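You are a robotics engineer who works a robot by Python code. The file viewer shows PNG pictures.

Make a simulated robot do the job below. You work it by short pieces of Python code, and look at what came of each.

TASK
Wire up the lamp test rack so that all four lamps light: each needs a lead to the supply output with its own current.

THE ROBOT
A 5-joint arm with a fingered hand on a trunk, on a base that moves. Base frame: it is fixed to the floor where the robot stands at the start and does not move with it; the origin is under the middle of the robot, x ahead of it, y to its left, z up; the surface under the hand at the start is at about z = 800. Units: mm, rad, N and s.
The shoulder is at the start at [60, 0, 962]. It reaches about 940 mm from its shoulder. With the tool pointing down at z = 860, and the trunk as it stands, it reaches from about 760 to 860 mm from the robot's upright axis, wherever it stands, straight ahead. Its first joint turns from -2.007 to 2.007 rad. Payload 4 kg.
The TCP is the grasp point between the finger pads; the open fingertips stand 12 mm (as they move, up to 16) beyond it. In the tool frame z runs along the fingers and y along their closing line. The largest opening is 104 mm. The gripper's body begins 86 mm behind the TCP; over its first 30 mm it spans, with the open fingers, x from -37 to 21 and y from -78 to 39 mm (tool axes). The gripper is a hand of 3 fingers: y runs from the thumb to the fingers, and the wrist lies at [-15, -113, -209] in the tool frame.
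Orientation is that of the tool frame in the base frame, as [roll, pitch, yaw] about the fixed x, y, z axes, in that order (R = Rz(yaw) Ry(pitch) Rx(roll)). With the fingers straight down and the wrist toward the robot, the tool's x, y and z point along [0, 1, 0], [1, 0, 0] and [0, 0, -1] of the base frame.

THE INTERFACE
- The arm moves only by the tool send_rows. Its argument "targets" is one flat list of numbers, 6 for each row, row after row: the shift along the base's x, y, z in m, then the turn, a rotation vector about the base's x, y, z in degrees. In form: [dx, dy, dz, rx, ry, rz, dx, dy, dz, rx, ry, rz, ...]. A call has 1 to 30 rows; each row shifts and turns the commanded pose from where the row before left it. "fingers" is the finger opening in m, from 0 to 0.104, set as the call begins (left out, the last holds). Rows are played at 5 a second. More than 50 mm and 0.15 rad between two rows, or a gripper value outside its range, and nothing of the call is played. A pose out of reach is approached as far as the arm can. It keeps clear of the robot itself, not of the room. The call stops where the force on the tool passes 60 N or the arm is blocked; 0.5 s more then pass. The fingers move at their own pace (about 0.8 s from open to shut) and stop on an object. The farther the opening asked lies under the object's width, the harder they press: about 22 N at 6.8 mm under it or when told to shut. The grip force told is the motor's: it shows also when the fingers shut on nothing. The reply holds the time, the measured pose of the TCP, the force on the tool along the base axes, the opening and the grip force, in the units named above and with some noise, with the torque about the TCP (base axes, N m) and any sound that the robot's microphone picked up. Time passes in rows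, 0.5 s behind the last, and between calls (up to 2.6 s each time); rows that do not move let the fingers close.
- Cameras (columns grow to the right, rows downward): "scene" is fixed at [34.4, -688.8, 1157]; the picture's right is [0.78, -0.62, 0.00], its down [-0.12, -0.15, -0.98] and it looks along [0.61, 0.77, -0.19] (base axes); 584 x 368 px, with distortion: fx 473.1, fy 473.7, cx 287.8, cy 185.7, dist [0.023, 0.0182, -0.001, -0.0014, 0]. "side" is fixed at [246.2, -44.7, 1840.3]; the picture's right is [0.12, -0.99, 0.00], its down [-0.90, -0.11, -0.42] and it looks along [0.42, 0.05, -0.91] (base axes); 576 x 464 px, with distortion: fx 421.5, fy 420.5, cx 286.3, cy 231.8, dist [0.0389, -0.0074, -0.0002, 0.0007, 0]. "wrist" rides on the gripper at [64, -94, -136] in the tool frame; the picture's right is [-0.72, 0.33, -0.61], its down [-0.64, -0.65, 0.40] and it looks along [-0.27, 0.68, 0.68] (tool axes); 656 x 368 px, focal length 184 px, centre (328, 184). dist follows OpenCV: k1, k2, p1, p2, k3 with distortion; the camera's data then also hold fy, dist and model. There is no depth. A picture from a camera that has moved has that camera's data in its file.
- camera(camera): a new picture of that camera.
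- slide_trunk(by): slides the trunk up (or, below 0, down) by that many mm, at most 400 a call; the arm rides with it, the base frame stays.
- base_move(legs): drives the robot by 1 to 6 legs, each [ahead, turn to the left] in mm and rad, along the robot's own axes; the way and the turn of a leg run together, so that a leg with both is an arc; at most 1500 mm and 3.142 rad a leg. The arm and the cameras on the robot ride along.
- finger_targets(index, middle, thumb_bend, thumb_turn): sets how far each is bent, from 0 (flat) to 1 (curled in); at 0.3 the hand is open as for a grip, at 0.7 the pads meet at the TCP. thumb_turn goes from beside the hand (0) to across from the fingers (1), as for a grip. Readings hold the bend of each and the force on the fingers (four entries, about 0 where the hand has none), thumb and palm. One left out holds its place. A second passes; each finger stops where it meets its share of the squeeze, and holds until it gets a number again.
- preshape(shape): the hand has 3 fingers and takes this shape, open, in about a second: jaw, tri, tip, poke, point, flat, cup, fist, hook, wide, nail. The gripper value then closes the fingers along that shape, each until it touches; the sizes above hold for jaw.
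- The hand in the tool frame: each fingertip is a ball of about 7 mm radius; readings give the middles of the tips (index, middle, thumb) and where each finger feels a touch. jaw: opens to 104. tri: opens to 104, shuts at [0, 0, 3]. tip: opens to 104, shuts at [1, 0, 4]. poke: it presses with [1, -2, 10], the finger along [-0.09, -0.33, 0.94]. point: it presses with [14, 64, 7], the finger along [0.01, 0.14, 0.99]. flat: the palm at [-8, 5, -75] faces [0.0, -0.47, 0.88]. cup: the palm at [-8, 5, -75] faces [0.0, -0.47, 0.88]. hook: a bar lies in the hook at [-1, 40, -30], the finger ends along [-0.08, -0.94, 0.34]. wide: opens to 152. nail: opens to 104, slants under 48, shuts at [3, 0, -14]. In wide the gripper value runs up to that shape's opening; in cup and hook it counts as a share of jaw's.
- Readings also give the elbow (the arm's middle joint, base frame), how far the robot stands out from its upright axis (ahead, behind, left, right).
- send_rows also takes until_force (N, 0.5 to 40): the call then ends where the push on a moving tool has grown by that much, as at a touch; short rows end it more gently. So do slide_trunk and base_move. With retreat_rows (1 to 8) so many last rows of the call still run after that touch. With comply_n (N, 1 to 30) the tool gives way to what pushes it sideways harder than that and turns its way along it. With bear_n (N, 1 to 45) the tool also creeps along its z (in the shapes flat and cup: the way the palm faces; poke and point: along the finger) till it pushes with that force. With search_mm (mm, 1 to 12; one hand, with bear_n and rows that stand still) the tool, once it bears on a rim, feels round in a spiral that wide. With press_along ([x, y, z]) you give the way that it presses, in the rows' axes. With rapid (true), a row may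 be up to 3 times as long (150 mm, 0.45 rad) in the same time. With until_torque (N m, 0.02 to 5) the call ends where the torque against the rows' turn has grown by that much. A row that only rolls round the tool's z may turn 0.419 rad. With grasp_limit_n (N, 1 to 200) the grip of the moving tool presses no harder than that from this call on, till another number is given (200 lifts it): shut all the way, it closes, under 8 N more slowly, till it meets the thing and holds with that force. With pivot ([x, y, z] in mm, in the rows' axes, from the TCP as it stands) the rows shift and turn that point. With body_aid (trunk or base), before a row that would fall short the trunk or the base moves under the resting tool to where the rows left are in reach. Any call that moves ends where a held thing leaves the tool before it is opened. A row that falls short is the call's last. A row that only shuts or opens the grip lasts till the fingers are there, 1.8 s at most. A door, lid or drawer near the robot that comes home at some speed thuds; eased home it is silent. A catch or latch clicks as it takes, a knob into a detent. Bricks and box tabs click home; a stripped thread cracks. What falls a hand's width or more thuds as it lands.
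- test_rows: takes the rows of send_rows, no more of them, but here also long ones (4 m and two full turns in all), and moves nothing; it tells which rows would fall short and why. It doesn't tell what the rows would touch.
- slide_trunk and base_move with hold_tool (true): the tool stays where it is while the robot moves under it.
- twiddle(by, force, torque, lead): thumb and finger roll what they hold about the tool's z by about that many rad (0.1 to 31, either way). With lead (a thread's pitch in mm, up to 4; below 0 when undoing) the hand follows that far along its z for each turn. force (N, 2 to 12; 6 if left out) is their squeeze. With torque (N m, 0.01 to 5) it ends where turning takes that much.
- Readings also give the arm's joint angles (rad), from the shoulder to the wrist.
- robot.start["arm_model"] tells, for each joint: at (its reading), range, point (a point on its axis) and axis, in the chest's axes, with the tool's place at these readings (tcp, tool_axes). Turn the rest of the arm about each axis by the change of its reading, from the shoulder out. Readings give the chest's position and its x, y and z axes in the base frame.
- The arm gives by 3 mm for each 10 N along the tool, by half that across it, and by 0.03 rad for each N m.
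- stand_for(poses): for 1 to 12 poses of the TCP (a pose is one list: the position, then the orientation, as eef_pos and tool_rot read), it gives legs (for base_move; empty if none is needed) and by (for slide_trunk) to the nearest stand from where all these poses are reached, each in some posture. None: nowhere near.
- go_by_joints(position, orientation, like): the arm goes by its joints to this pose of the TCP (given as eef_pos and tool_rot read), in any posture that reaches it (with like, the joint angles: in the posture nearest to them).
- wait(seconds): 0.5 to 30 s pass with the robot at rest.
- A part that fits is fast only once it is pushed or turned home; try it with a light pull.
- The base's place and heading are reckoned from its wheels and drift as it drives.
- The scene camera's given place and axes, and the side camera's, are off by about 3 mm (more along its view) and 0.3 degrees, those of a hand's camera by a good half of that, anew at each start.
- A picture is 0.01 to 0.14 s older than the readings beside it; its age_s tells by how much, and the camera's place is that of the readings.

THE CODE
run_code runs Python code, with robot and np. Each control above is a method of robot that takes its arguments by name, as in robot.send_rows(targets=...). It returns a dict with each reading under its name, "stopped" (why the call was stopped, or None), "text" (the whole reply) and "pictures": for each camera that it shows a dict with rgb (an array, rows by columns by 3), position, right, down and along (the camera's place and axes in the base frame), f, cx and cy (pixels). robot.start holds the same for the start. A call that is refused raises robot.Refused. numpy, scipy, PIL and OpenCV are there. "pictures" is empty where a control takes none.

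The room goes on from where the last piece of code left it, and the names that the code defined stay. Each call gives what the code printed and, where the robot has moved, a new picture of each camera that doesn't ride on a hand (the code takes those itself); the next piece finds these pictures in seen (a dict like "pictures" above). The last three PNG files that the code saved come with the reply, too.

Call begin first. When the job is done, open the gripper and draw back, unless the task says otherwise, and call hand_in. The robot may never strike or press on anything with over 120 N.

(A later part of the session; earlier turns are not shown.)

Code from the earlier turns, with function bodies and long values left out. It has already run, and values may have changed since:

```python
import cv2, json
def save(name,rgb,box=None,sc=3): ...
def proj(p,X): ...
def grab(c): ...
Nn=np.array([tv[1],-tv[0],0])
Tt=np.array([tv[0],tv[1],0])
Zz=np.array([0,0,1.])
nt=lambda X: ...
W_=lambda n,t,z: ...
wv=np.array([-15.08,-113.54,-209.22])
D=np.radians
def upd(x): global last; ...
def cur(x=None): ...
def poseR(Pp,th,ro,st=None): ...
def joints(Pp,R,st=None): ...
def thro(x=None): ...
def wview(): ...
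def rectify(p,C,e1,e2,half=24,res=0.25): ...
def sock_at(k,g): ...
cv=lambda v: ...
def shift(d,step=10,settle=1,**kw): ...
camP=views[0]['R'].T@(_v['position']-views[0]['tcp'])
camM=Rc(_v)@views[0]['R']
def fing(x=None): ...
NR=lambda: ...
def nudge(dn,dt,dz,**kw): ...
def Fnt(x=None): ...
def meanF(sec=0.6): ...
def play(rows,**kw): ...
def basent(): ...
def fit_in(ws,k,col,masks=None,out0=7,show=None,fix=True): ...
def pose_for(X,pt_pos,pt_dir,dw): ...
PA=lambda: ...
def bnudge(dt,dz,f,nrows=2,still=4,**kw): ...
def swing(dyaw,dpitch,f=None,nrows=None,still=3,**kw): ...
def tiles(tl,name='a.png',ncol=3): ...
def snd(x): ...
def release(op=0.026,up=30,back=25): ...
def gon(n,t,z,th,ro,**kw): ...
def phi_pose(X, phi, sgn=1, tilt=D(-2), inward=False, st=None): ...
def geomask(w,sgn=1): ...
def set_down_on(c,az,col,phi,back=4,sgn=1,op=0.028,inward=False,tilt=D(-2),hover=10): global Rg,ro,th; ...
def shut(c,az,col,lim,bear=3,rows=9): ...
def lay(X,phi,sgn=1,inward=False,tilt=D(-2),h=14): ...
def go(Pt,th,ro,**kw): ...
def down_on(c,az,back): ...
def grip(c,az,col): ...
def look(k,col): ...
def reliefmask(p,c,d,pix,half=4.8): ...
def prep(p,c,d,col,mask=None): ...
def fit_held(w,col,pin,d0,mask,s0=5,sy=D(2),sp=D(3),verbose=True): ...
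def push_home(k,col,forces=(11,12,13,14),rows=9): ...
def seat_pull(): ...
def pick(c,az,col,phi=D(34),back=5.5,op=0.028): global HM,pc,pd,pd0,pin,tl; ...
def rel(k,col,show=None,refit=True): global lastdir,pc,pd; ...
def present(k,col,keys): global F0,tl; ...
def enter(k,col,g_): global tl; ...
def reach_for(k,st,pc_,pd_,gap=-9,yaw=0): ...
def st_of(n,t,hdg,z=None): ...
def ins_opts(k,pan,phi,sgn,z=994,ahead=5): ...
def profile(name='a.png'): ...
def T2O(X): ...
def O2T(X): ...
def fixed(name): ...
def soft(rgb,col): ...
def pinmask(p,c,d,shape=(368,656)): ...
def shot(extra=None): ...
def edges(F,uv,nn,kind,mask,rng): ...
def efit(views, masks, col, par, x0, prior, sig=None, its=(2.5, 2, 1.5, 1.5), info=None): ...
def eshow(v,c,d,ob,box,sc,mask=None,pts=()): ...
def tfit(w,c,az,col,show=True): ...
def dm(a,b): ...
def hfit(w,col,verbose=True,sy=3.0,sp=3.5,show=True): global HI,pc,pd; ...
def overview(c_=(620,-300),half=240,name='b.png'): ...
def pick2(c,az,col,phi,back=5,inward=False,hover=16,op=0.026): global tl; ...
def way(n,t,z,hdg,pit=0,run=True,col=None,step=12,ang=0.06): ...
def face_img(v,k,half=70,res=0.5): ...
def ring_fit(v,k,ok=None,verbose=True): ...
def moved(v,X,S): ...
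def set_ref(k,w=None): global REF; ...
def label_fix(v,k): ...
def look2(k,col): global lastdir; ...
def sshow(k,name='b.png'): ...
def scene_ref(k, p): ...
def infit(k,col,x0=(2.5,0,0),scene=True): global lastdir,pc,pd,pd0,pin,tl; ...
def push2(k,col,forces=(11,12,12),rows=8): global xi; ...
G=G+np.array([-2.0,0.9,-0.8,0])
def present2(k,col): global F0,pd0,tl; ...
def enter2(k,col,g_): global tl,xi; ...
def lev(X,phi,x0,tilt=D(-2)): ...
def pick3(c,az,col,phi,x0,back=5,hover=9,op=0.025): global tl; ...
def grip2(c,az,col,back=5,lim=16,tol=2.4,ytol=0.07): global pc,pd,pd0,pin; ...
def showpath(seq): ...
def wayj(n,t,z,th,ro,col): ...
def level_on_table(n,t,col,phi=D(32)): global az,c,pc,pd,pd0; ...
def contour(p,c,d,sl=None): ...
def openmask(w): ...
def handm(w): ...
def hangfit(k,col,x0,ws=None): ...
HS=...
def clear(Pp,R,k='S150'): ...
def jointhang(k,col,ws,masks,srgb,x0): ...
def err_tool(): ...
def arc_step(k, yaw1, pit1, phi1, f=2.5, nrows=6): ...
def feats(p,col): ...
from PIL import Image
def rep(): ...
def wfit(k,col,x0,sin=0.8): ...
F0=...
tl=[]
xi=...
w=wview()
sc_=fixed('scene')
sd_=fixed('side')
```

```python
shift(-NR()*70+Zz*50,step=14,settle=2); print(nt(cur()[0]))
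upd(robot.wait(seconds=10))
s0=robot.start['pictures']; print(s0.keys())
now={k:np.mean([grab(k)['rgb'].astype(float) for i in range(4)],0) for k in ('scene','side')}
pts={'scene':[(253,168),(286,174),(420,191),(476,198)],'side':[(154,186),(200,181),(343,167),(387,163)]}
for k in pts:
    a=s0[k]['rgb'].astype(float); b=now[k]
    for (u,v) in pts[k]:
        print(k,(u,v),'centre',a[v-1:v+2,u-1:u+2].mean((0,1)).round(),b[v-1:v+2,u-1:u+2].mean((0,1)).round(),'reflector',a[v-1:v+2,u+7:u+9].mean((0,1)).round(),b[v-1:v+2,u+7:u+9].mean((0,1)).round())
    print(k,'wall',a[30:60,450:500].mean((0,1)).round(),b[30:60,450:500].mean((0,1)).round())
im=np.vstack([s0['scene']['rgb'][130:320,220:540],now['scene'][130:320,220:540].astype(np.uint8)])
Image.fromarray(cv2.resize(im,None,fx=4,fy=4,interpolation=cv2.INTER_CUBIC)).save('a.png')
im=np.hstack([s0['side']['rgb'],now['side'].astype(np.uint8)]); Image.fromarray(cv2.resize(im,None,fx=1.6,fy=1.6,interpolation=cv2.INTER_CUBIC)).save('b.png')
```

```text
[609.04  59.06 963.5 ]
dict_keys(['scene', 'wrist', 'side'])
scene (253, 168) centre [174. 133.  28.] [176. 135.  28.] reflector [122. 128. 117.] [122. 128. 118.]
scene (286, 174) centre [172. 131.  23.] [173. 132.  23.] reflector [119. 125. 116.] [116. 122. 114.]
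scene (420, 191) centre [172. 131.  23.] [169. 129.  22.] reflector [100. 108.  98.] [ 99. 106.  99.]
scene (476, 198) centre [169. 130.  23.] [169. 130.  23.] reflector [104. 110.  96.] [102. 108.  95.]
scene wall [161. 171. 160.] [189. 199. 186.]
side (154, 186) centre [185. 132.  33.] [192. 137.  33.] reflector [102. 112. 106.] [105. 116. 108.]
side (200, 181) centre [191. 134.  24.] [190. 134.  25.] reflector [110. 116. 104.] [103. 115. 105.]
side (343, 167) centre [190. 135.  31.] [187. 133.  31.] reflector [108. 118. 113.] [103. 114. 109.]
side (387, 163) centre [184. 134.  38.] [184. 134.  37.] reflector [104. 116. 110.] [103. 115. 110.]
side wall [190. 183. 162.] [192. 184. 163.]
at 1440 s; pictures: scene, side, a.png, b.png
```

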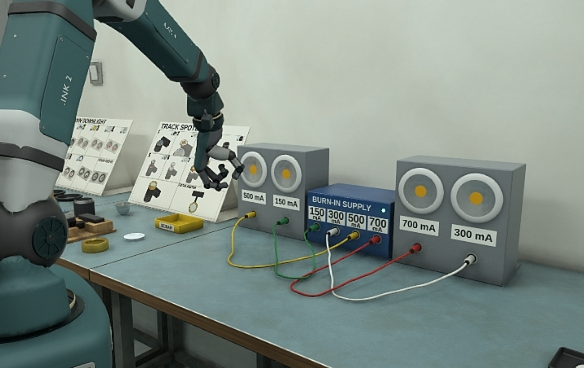

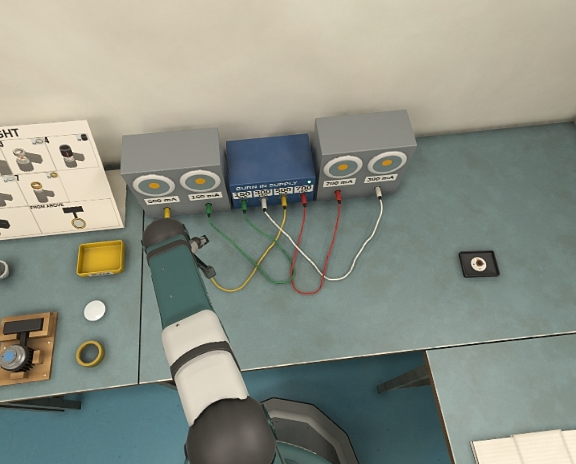

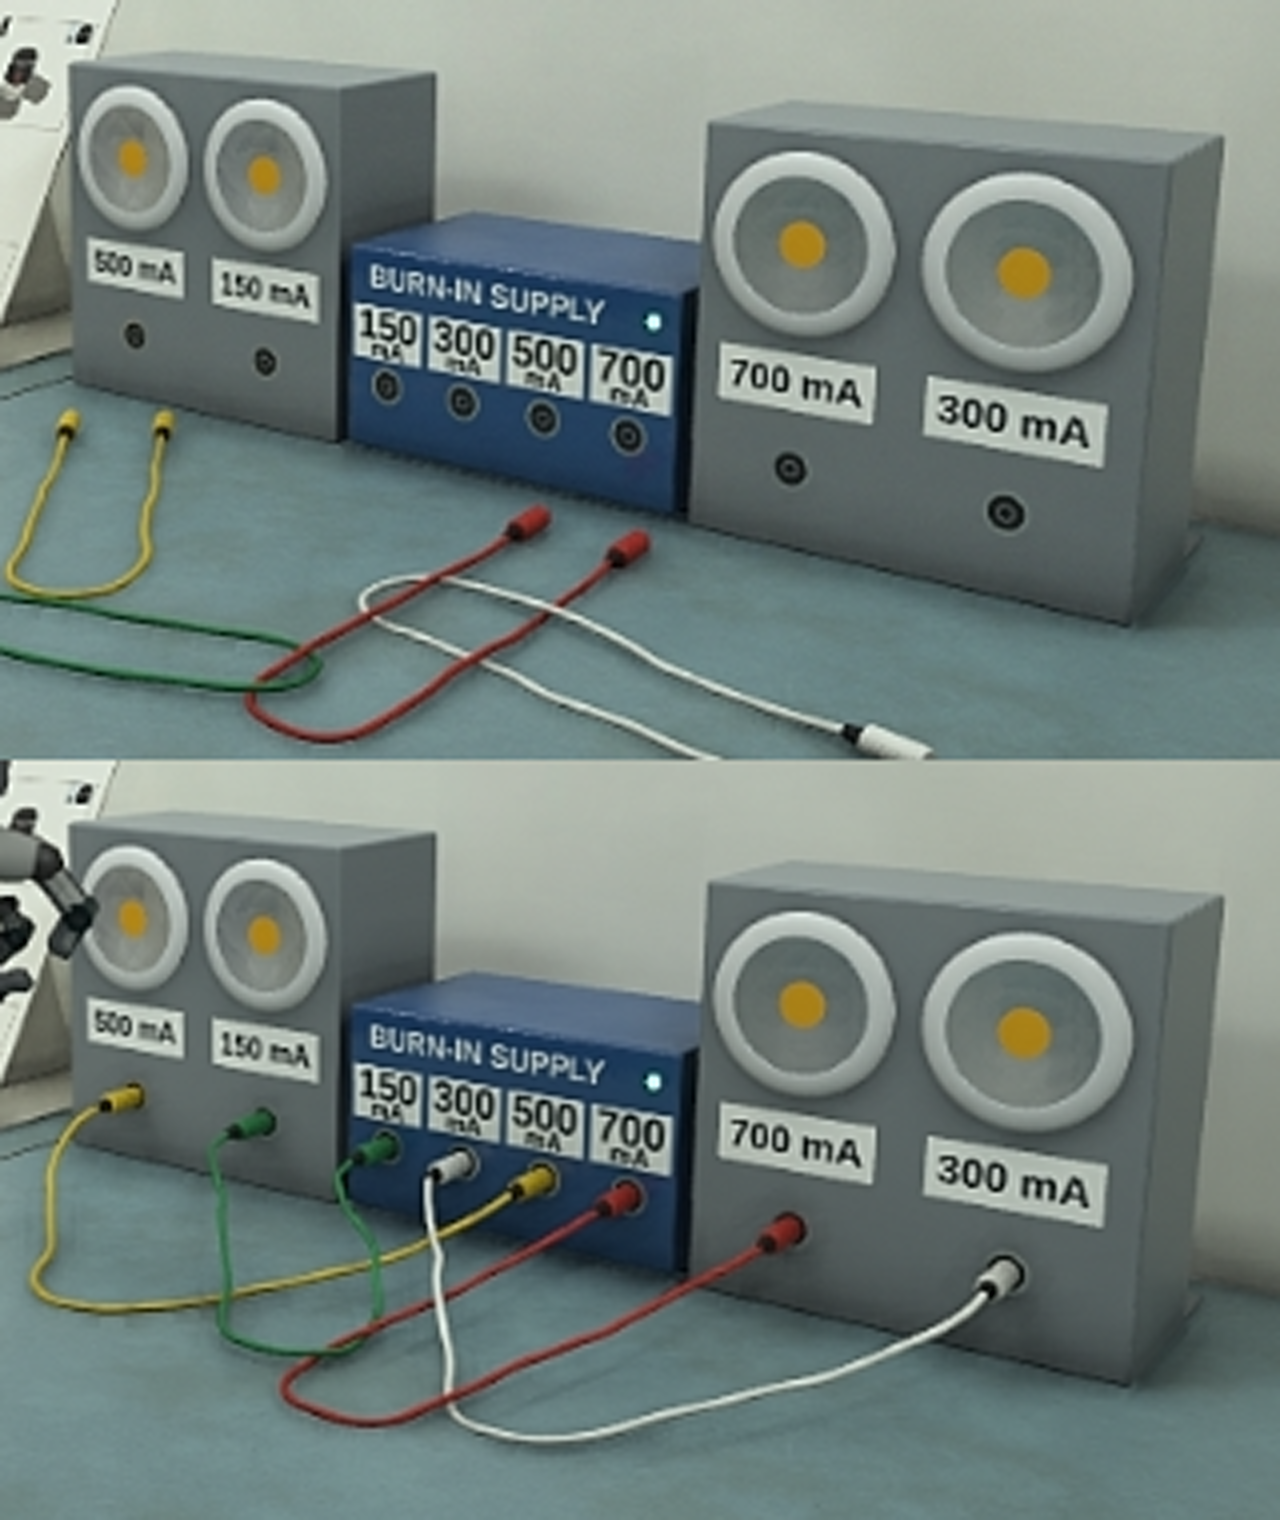

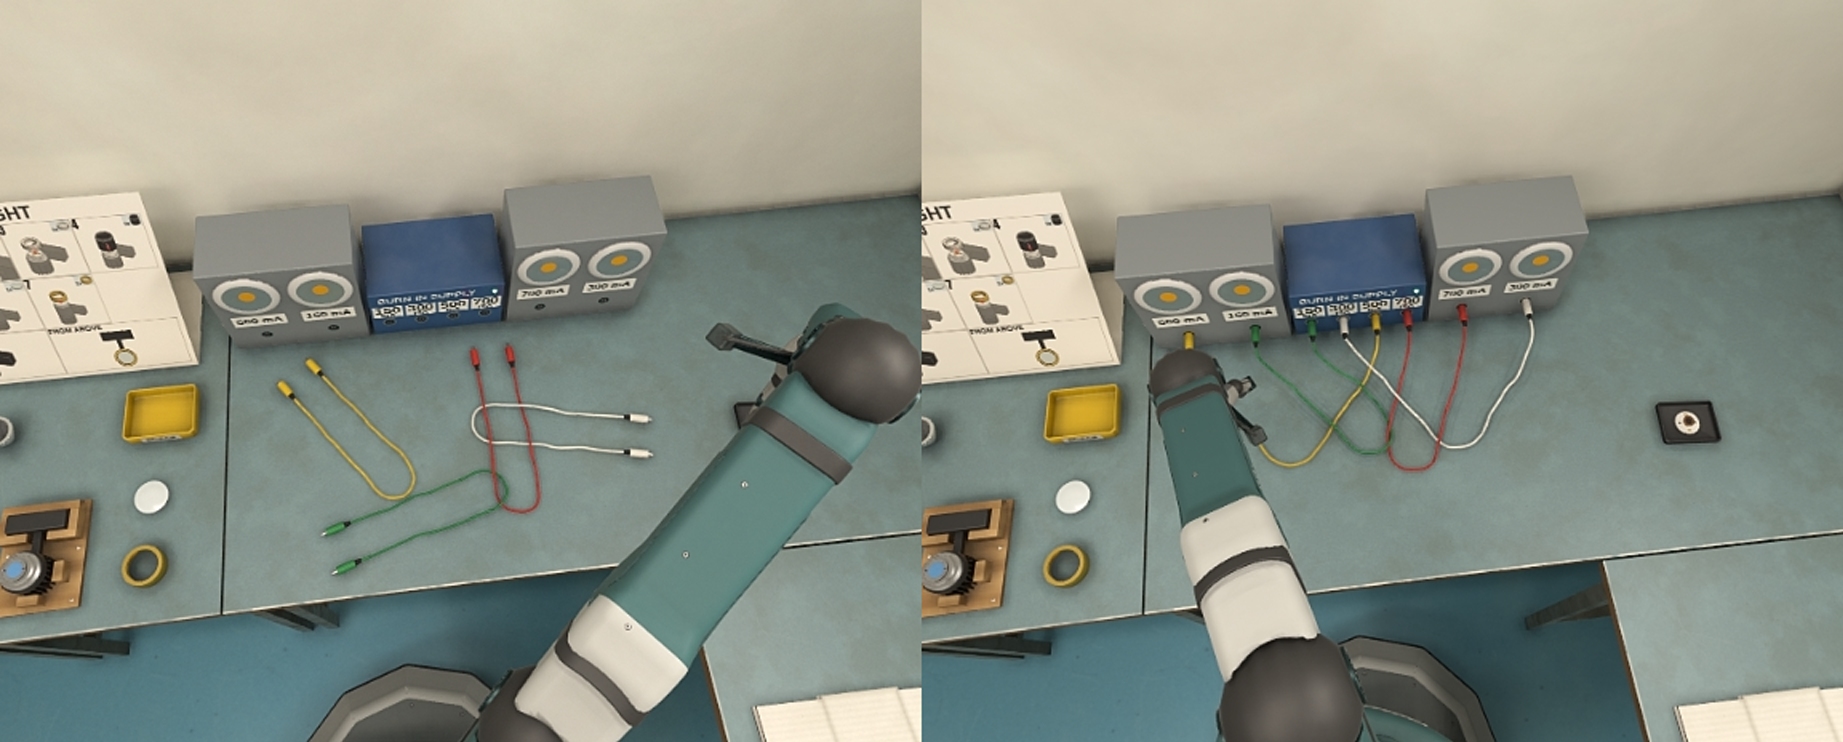

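```python
def camfor(X,th,ro):
    Pp=np.array(X,float)
    for i in range(4): R=poseR(Pp,D(th),D(ro)); Pp=X-R@camP
    return Pp,R
S=sock_at('S300',G)
for th in (150,165,180,195,210):
    for ro in (-170,-130,-90,-45,0,45,90,130,170):
        Xc=S-NR()*55+Zz*150
        Pp,R=camfor(Xc,th,ro); X=Pp+HS[:,:3]@R.T
        fc=((S-X)@NR()-HS[:,3]).min(); tb=(X[:,2]-HS[:,3]-800).min()
        look=R@camM[:,2] if camM.shape==(3,3) else None
        if fc>20: print(th,ro,'tcp',nt(Pp).round(),'face %.0f table %.0f'%(fc,tb),'reach %.0f'%joints(Pp,R)[1],'look',np.round([look@Nn,look@Tt,look[2]],2))
print(camM,camP)
```

```text
165 90 tcp [706. -92. 819.] face 63 table 7 reach 537 look [-0.38  0.12 -0.92]
165 130 tcp [725. -55. 824.] face 44 table 5 reach 538 look [-0.2   0.46 -0.87]
180 45 tcp [ 669. -133.  830.] face 50 table 16 reach 594 look [-0.55 -0.29 -0.78]
180 90 tcp [662. -89. 830.] face 88 table 16 reach 556 look [-0.61  0.13 -0.78]
180 130 tcp [681. -55. 830.] face 76 table 16 reach 557 look [-0.42  0.46 -0.78]
180 170 tcp [717. -38. 830.] face 35 table 16 reach 590 look [-0.07  0.62 -0.78]
195 45 tcp [ 629. -127.  849.] face 36 table 27 reach 614 look [-0.73 -0.26 -0.63]
195 90 tcp [622. -85. 852.] face 67 table 37 reach 579 look [-0.79  0.15 -0.6 ]
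195 130 tcp [640. -55. 847.] face 64 table 38 reach 580 look [-0.61  0.45 -0.65]
195 170 tcp [675. -41. 836.] face 33 table 32 reach 611 look [-0.27  0.6  -0.75]
210 90 tcp [589. -83. 884.] face 42 table 68 reach 606 look [-0.91  0.16 -0.37]
210 130 tcp [605. -56. 874.] face 39 table 71 reach 607 look [-0.76  0.45 -0.47]
[[-0.72  0.33 -0.61]
 [-0.64 -0.65  0.4 ]
 [-0.27  0.68  0.68]] [  64.09  -91.55 -135.32]
at 1440 s; pictures: none, as the robot has not moved
```

```python
stations=[]
for tc in (105,10,-80,-180,-270,-370):
    best=None
    S=sock_at('S300',G); Xc=S+np.cross(Zz,NR())*(tc+104.3)-NR()*68+Zz*190
    for th in (172,176,180,184):
        for ro in range(50,140,5):
            Pp,R=camfor(Xc,th,ro); X=Pp+HS[:,:3]@R.T
            fc=((S-X)@NR()-HS[:,3]).min(); tb=(X[:,2]-HS[:,3]-800).min()
            if joints(Pp,R)[1]<670 and (best is None or fc>best[0]): best=(fc,tb,th,ro,Pp,R)
    fc,tb,th,ro,Pp,R=best; stations.append((Pp,th,ro))
    print(tc,th,ro,'tcp',nt(Pp).round(),'face %.0f table %.0f'%(fc,tb),'reach %.0f'%joints(Pp,R)[1],joints(Pp,R)[0].round(2),'wrist',nt(Pp+R@wv).round())
# sweep check for the roll
for ro in range(-90,91,30):
    Pp=W_(590,50,960); R=poseR(Pp,D(170),D(ro)); X=Pp+HS[:,:3]@R.T; print(ro,'cam',nt(Pp+R@camP).round(),'max n %.0f'%((X@Nn+HS[:,3]).max()),joints(Pp,R)[0].round(2),round(joints(Pp,R)[1]))
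```

```text
105 176 115 tcp [659. 127. 866.] face 107 table 52 reach 565 [-0.58  0.63  1.47  0.97  2.01] wrist [ 624.   89. 1099.]
10 176 105 tcp [660.  30. 866.] face 107 table 52 reach 545 [-0.41  0.57  1.56  0.94  1.83] wrist [ 625.   -5. 1099.]
-80 176 95 tcp [661. -62. 866.] face 107 table 52 reach 541 [-0.24  0.56  1.58  0.93  1.66] wrist [ 626.  -95. 1099.]
-180 176 85 tcp [ 662. -164.  866.] face 107 table 53 reach 554 [-0.06  0.6   1.52  0.95  1.48] wrist [ 626. -194. 1100.]
-270 176 80 tcp [ 663. -252.  866.] face 106 table 53 reach 577 [0.09 0.66 1.41 1.   1.4 ] wrist [ 626. -278. 1100.]
-370 176 70 tcp [ 663. -355.  866.] face 107 table 53 reach 621 [0.24 0.8  1.16 1.11 1.22] wrist [ 628. -379. 1101.]
-90 cam [ 501.   29. 1110.] max n 604 [-0.59  0.33  1.66  0.98 -1.57] 524
-60 cam [ 503.   64. 1112.] max n 625 [-0.57  0.37  1.59  1.01 -1.05] 540
-30 cam [ 524.   94. 1116.] max n 656 [-0.53  0.39  1.55  1.02 -0.52] 548
0 cam [ 556.  108. 1122.] max n 666 [-0.5   0.38  1.57  1.02 -0.  ] 545
30 cam [ 590.  102. 1128.] max n 664 [-0.46  0.35  1.62  1.    0.52] 532
60 cam [ 616.   80. 1131.] max n 648 [-0.45  0.3   1.7   0.97  1.05] 514
90 cam [ 626.   48. 1132.] max n 618 [-0.46  0.25  1.78  0.94  1.57] 495
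at 1440 s; pictures: none, as the robot has not moved
```

```python
gon(590,50,960,170,-90,step=15,ang=0.06); gon(590,50,960,174,105,step=15,ang=0.12)
views=[]
for (Pp,th,ro) in [stations[1],stations[0]]+stations[2:]:
    if len(views)==0: go(Pp-NR()*30+Zz*40,D(th),D(ro),step=15,ang=0.06)
    go(Pp+Zz*6,D(th),D(ro),step=18,ang=0.06,settle=3); w=wview(); views.append(w)
Image.fromarray(np.vstack([np.hstack([views[2*i]['rgb'],views[2*i+1]['rgb']]) for i in range(3)])).save('a.png')
```

```text
go err [-0.79 -1.65 -1.2 ] [-0.    0.22] F [0.2, 1.0, 0.4]
go err [-1.69  1.45 -2.  ] [-0.11  0.02] F [-0.1, 0.0, -0.5]
go err [-0.22 -0.05  1.01] [0.18 0.02] F [1.2, 0.1, 0.5]
go err [ 1.86  1.63 -1.39] [-0.04  0.08] F [0.5, 0.0, 0.2]
go err [-1.21 -0.53  2.04] [ 0.07 -0.18] F [0.0, -0.2, -0.2]
go err [-0.66 -2.07 -1.36] [-0.04 -0.  ] F [0.3, 0.1, 0.8]
go err [1.13 2.08 1.04] [0.07 0.08] F [-0.5, -0.4, 0.3]
go err [-0.24 -4.77 -0.06] [-0.22 -0.19] F [-0.1, 0.1, -0.1]
go err [ 0.94  4.13 -2.76] [0.13 0.19] F [-0.6, 0.7, 0.1]
at 1462 s; pictures: scene, side, a.png
```

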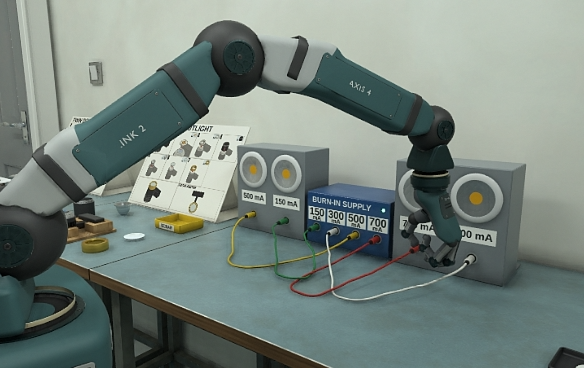

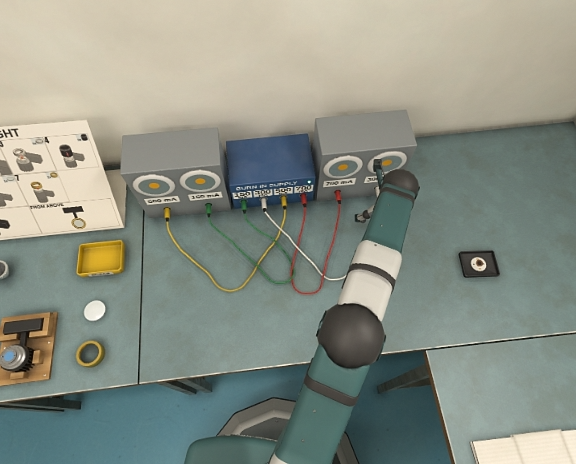

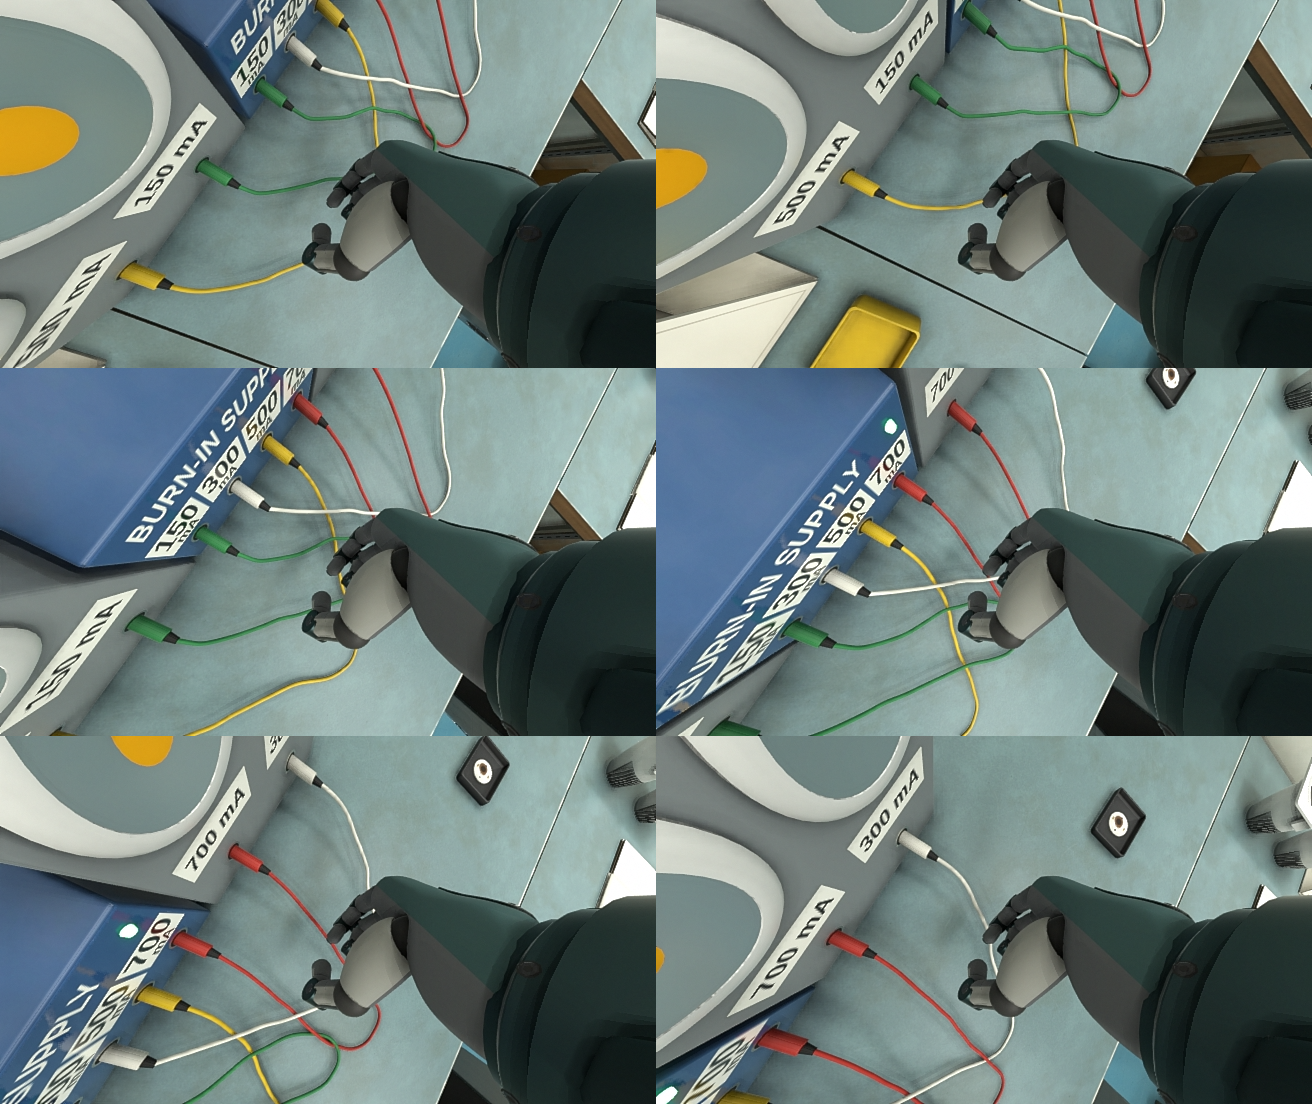

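```python
n_=NR(); t_=np.cross(Zz,n_); T=[]
for k in ['L500','L150','S150','S300','S500','S700','L700','L300']:
    S=sock_at(k,G); best=None
    for w in views:
        v=cv(w); u=proj(v,S-n_*12)[0]
        if 25<u[0]<630 and 22<u[1]<345:
            dt=abs((v['position']-S)@t_)
            if best is None or dt<best[0]: best=(dt,v)
    im,g=rectify(best[1],S-n_*14,-t_,-n_,30,0.15); im=im.copy()
    cv2.putText(im,k+' dt %.0f'%best[0],(5,20),0,0.6,(255,0,255),2)
    for d in (0,-28.5):
        y=int((-(d+14)+30)/0.15); cv2.line(im,(0,y),(60,y),(255,0,255),1); cv2.line(im,(340,y),(400,y),(255,0,255),1)
    T.append(im)
Image.fromarray(np.vstack([np.hstack(T[:4]),np.hstack(T[4:])])).save('a.png')
```

```text
at 1462 s; pictures: a.png
```

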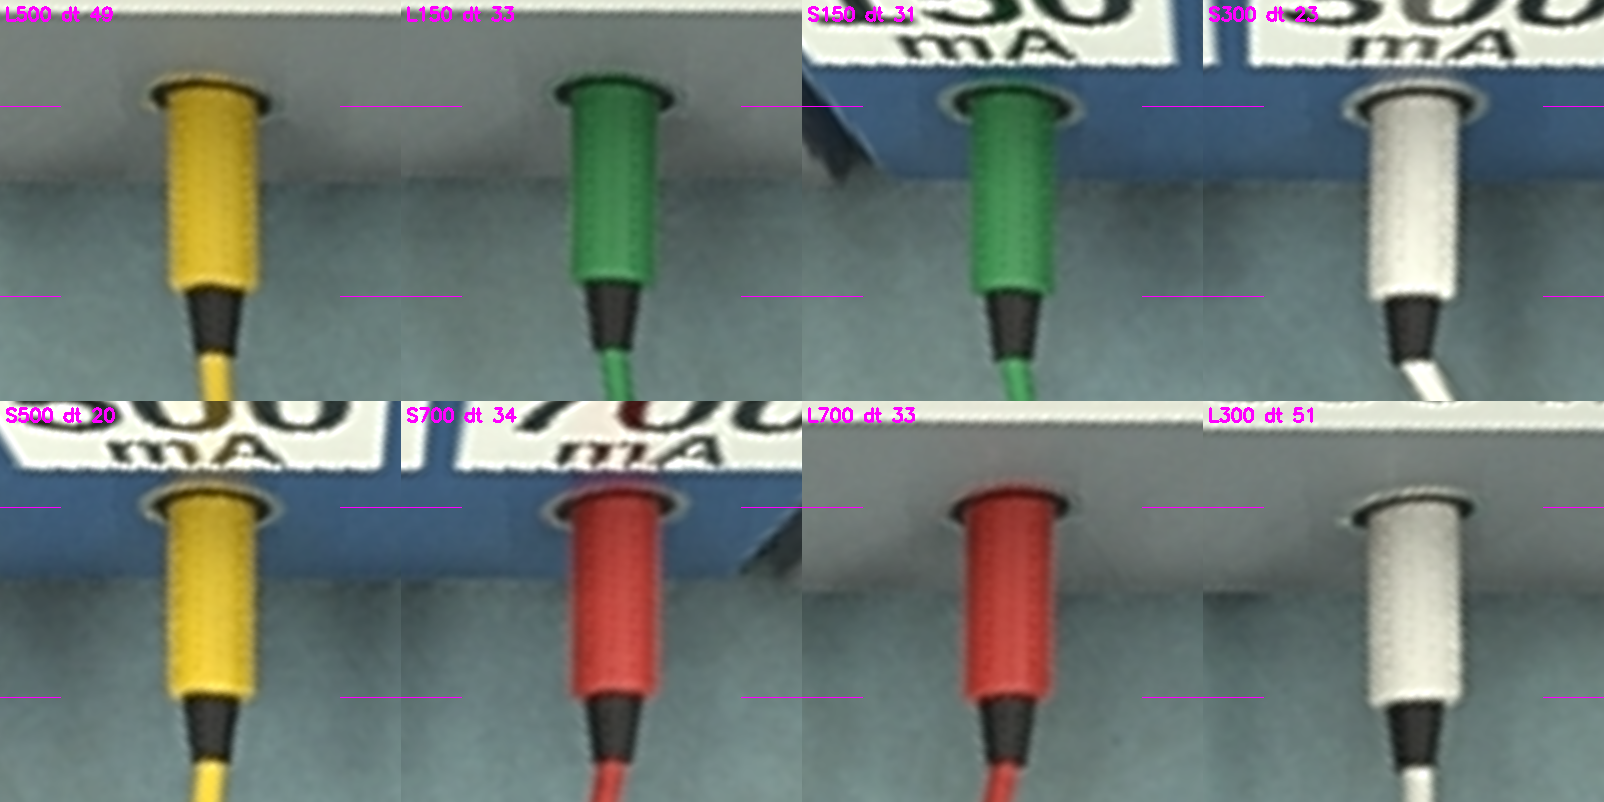

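```python
P_,_=cur(); th,ro=thro()
go(P_-NR()*60+Zz*70,th,ro,step=15,ang=0.06)
gon(520,-330,1010,172,70,step=20,ang=0.06,settle=2)
play([[0]*6]*6,fingers=0.104,grasp_limit_n=200); upd(robot.wait(seconds=20)); fing(); print(nt(cur()[0]))
now={k:np.mean([grab(k)['rgb'].astype(float) for i in range(3)],0) for k in ('scene','side')}
for (u,v) in pts['side']: print(s0['side']['rgb'][v-1:v+2,u-1:u+2].mean((0,1)).round(),now['side'][v-1:v+2,u-1:u+2].mean((0,1)).round())
Image.fromarray(cv2.resize(now['side'].astype(np.uint8),None,fx=2.4,fy=2.4,interpolation=cv2.INTER_CUBIC)).save('a.png')
Image.fromarray(cv2.resize(now['scene'].astype(np.uint8),None,fx=2.4,fy=2.4,interpolation=cv2.INTER_CUBIC)).save('b.png')
```

```text
go err [-0.16 -1.56  3.9 ] [-0.34 -0.11] F [-0.2, -0.4, 0.4]
go err [-0.2 -1.3 -1. ] [ 0.17 -0.33] F [0.1, 0.7, 0.6]
open 101.9 grip 0.1 ff [0.1, 0.0, 0.1, 0.0, 0.1, 0.1] tips [[1.6, 57.5, 2.6], [-8.4, -3.7, -47.1], [0.0, -59.4, 2.0]] touch None F [-0.1, 0.6, -1.4] Tq [-0.02, 0.0, 0.0]
[ 519.24 -331.05 1009.3 ]
[185. 132.  33.] [191. 137.  33.]
[191. 134.  24.] [192. 135.  24.]
[190. 135.  31.] [188. 134.  31.]
[184. 134.  38.] [181. 132.  37.]
at 1488 s; pictures: scene, side, a.png, b.png
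```

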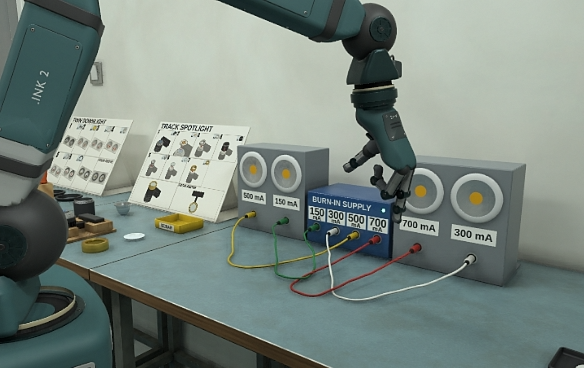

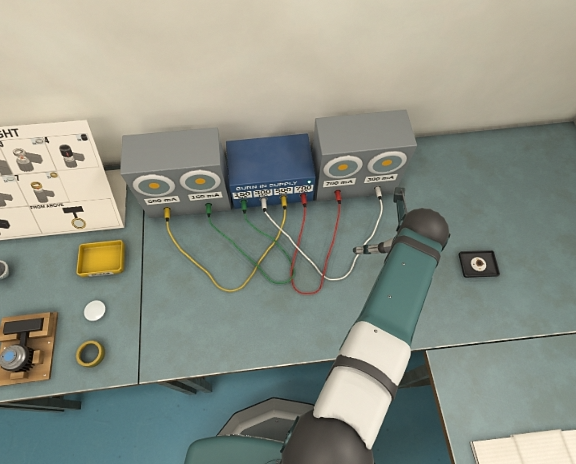

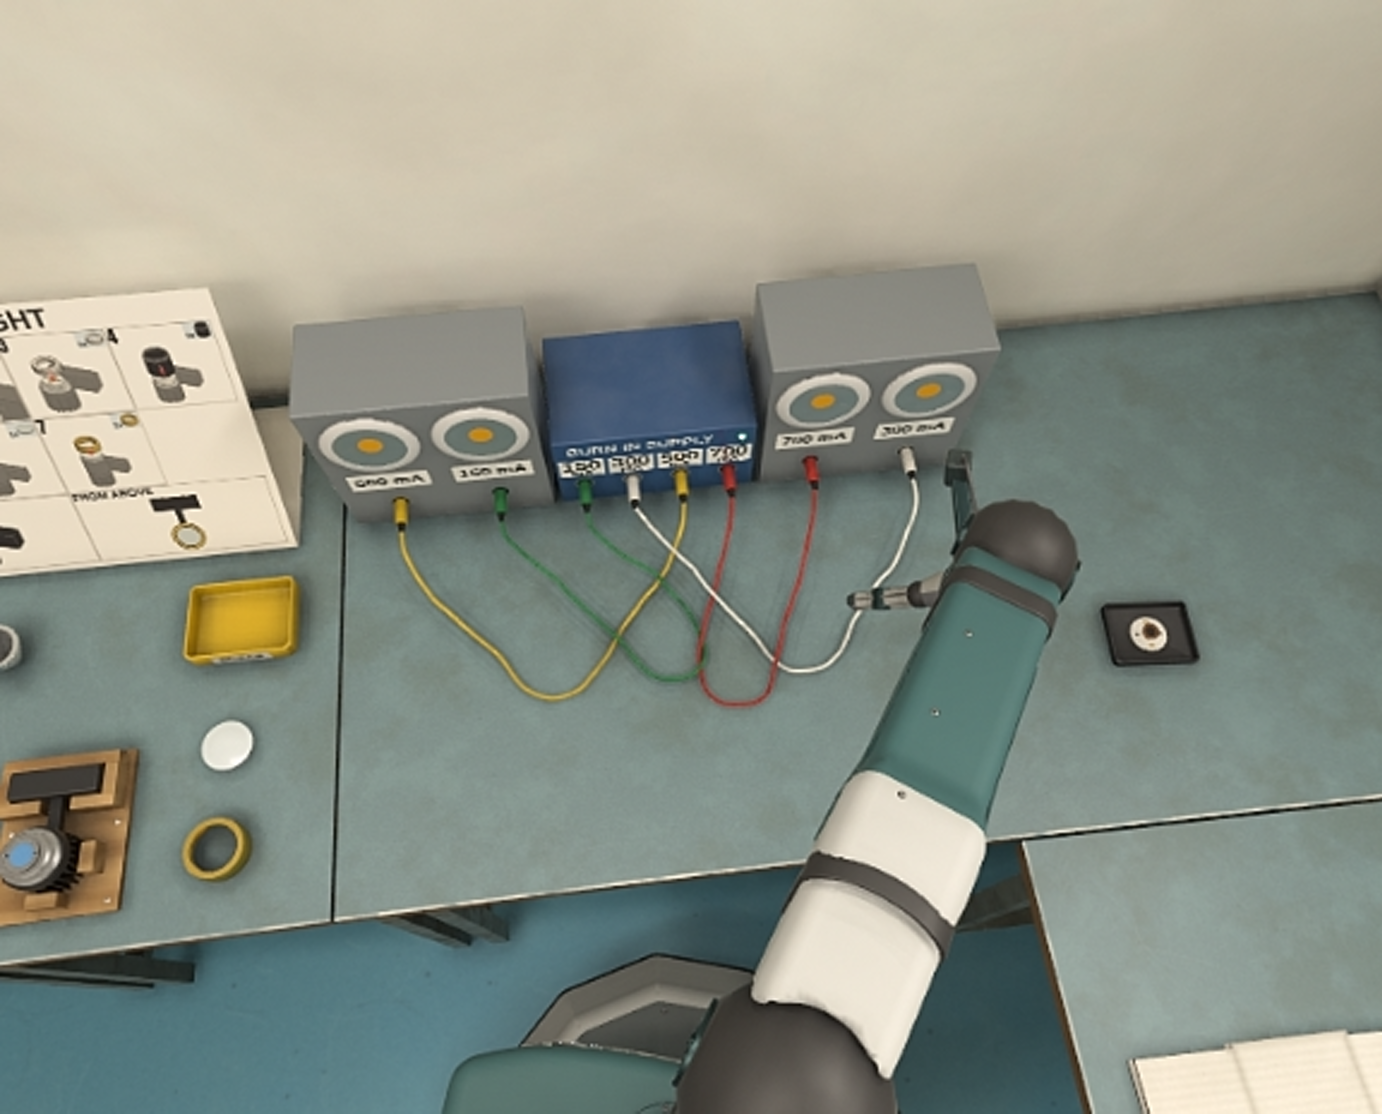

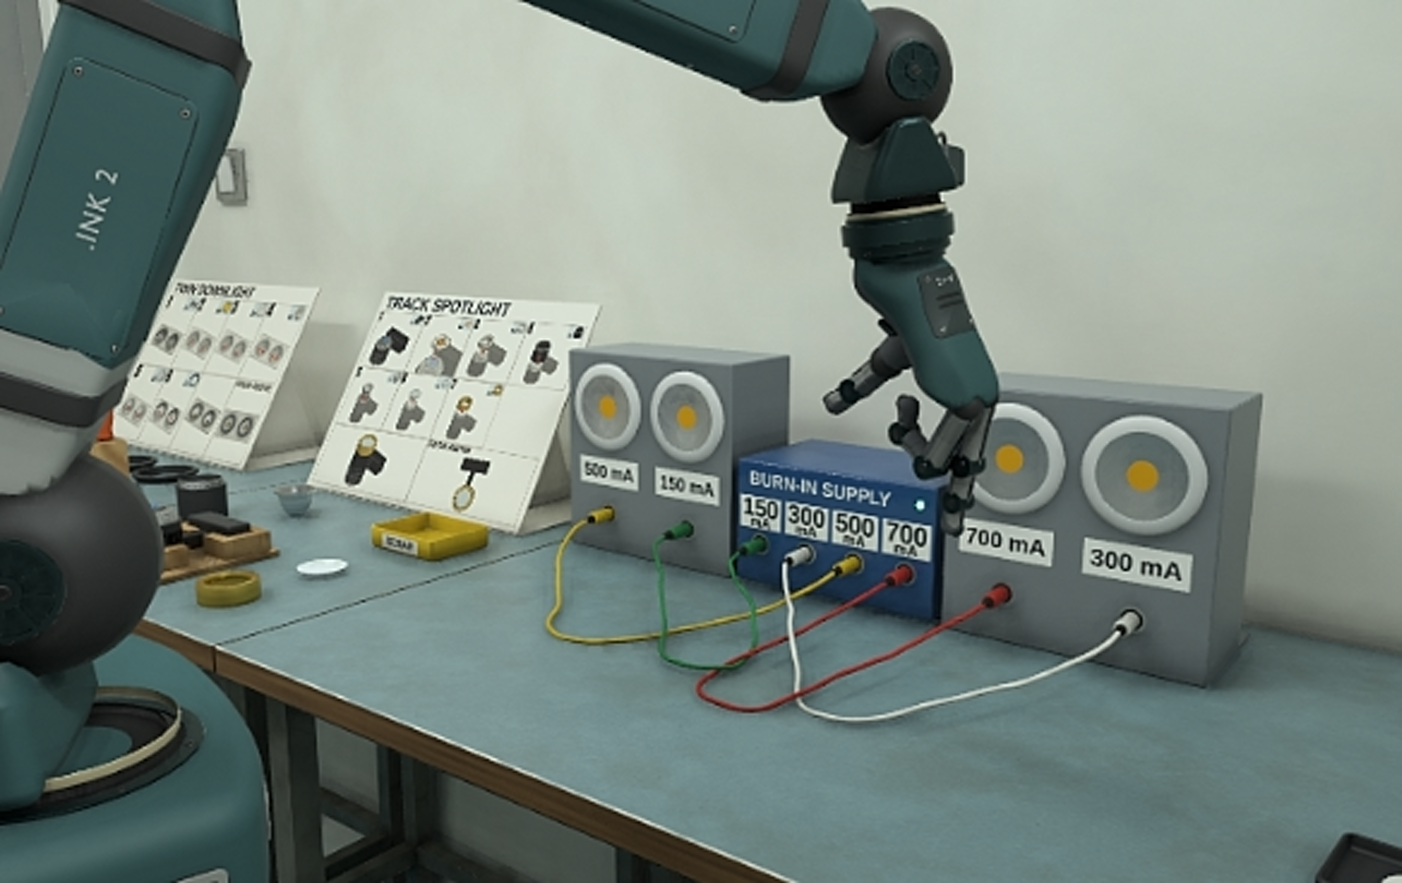

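Request:
hand_in()

```text
Handed in.
```

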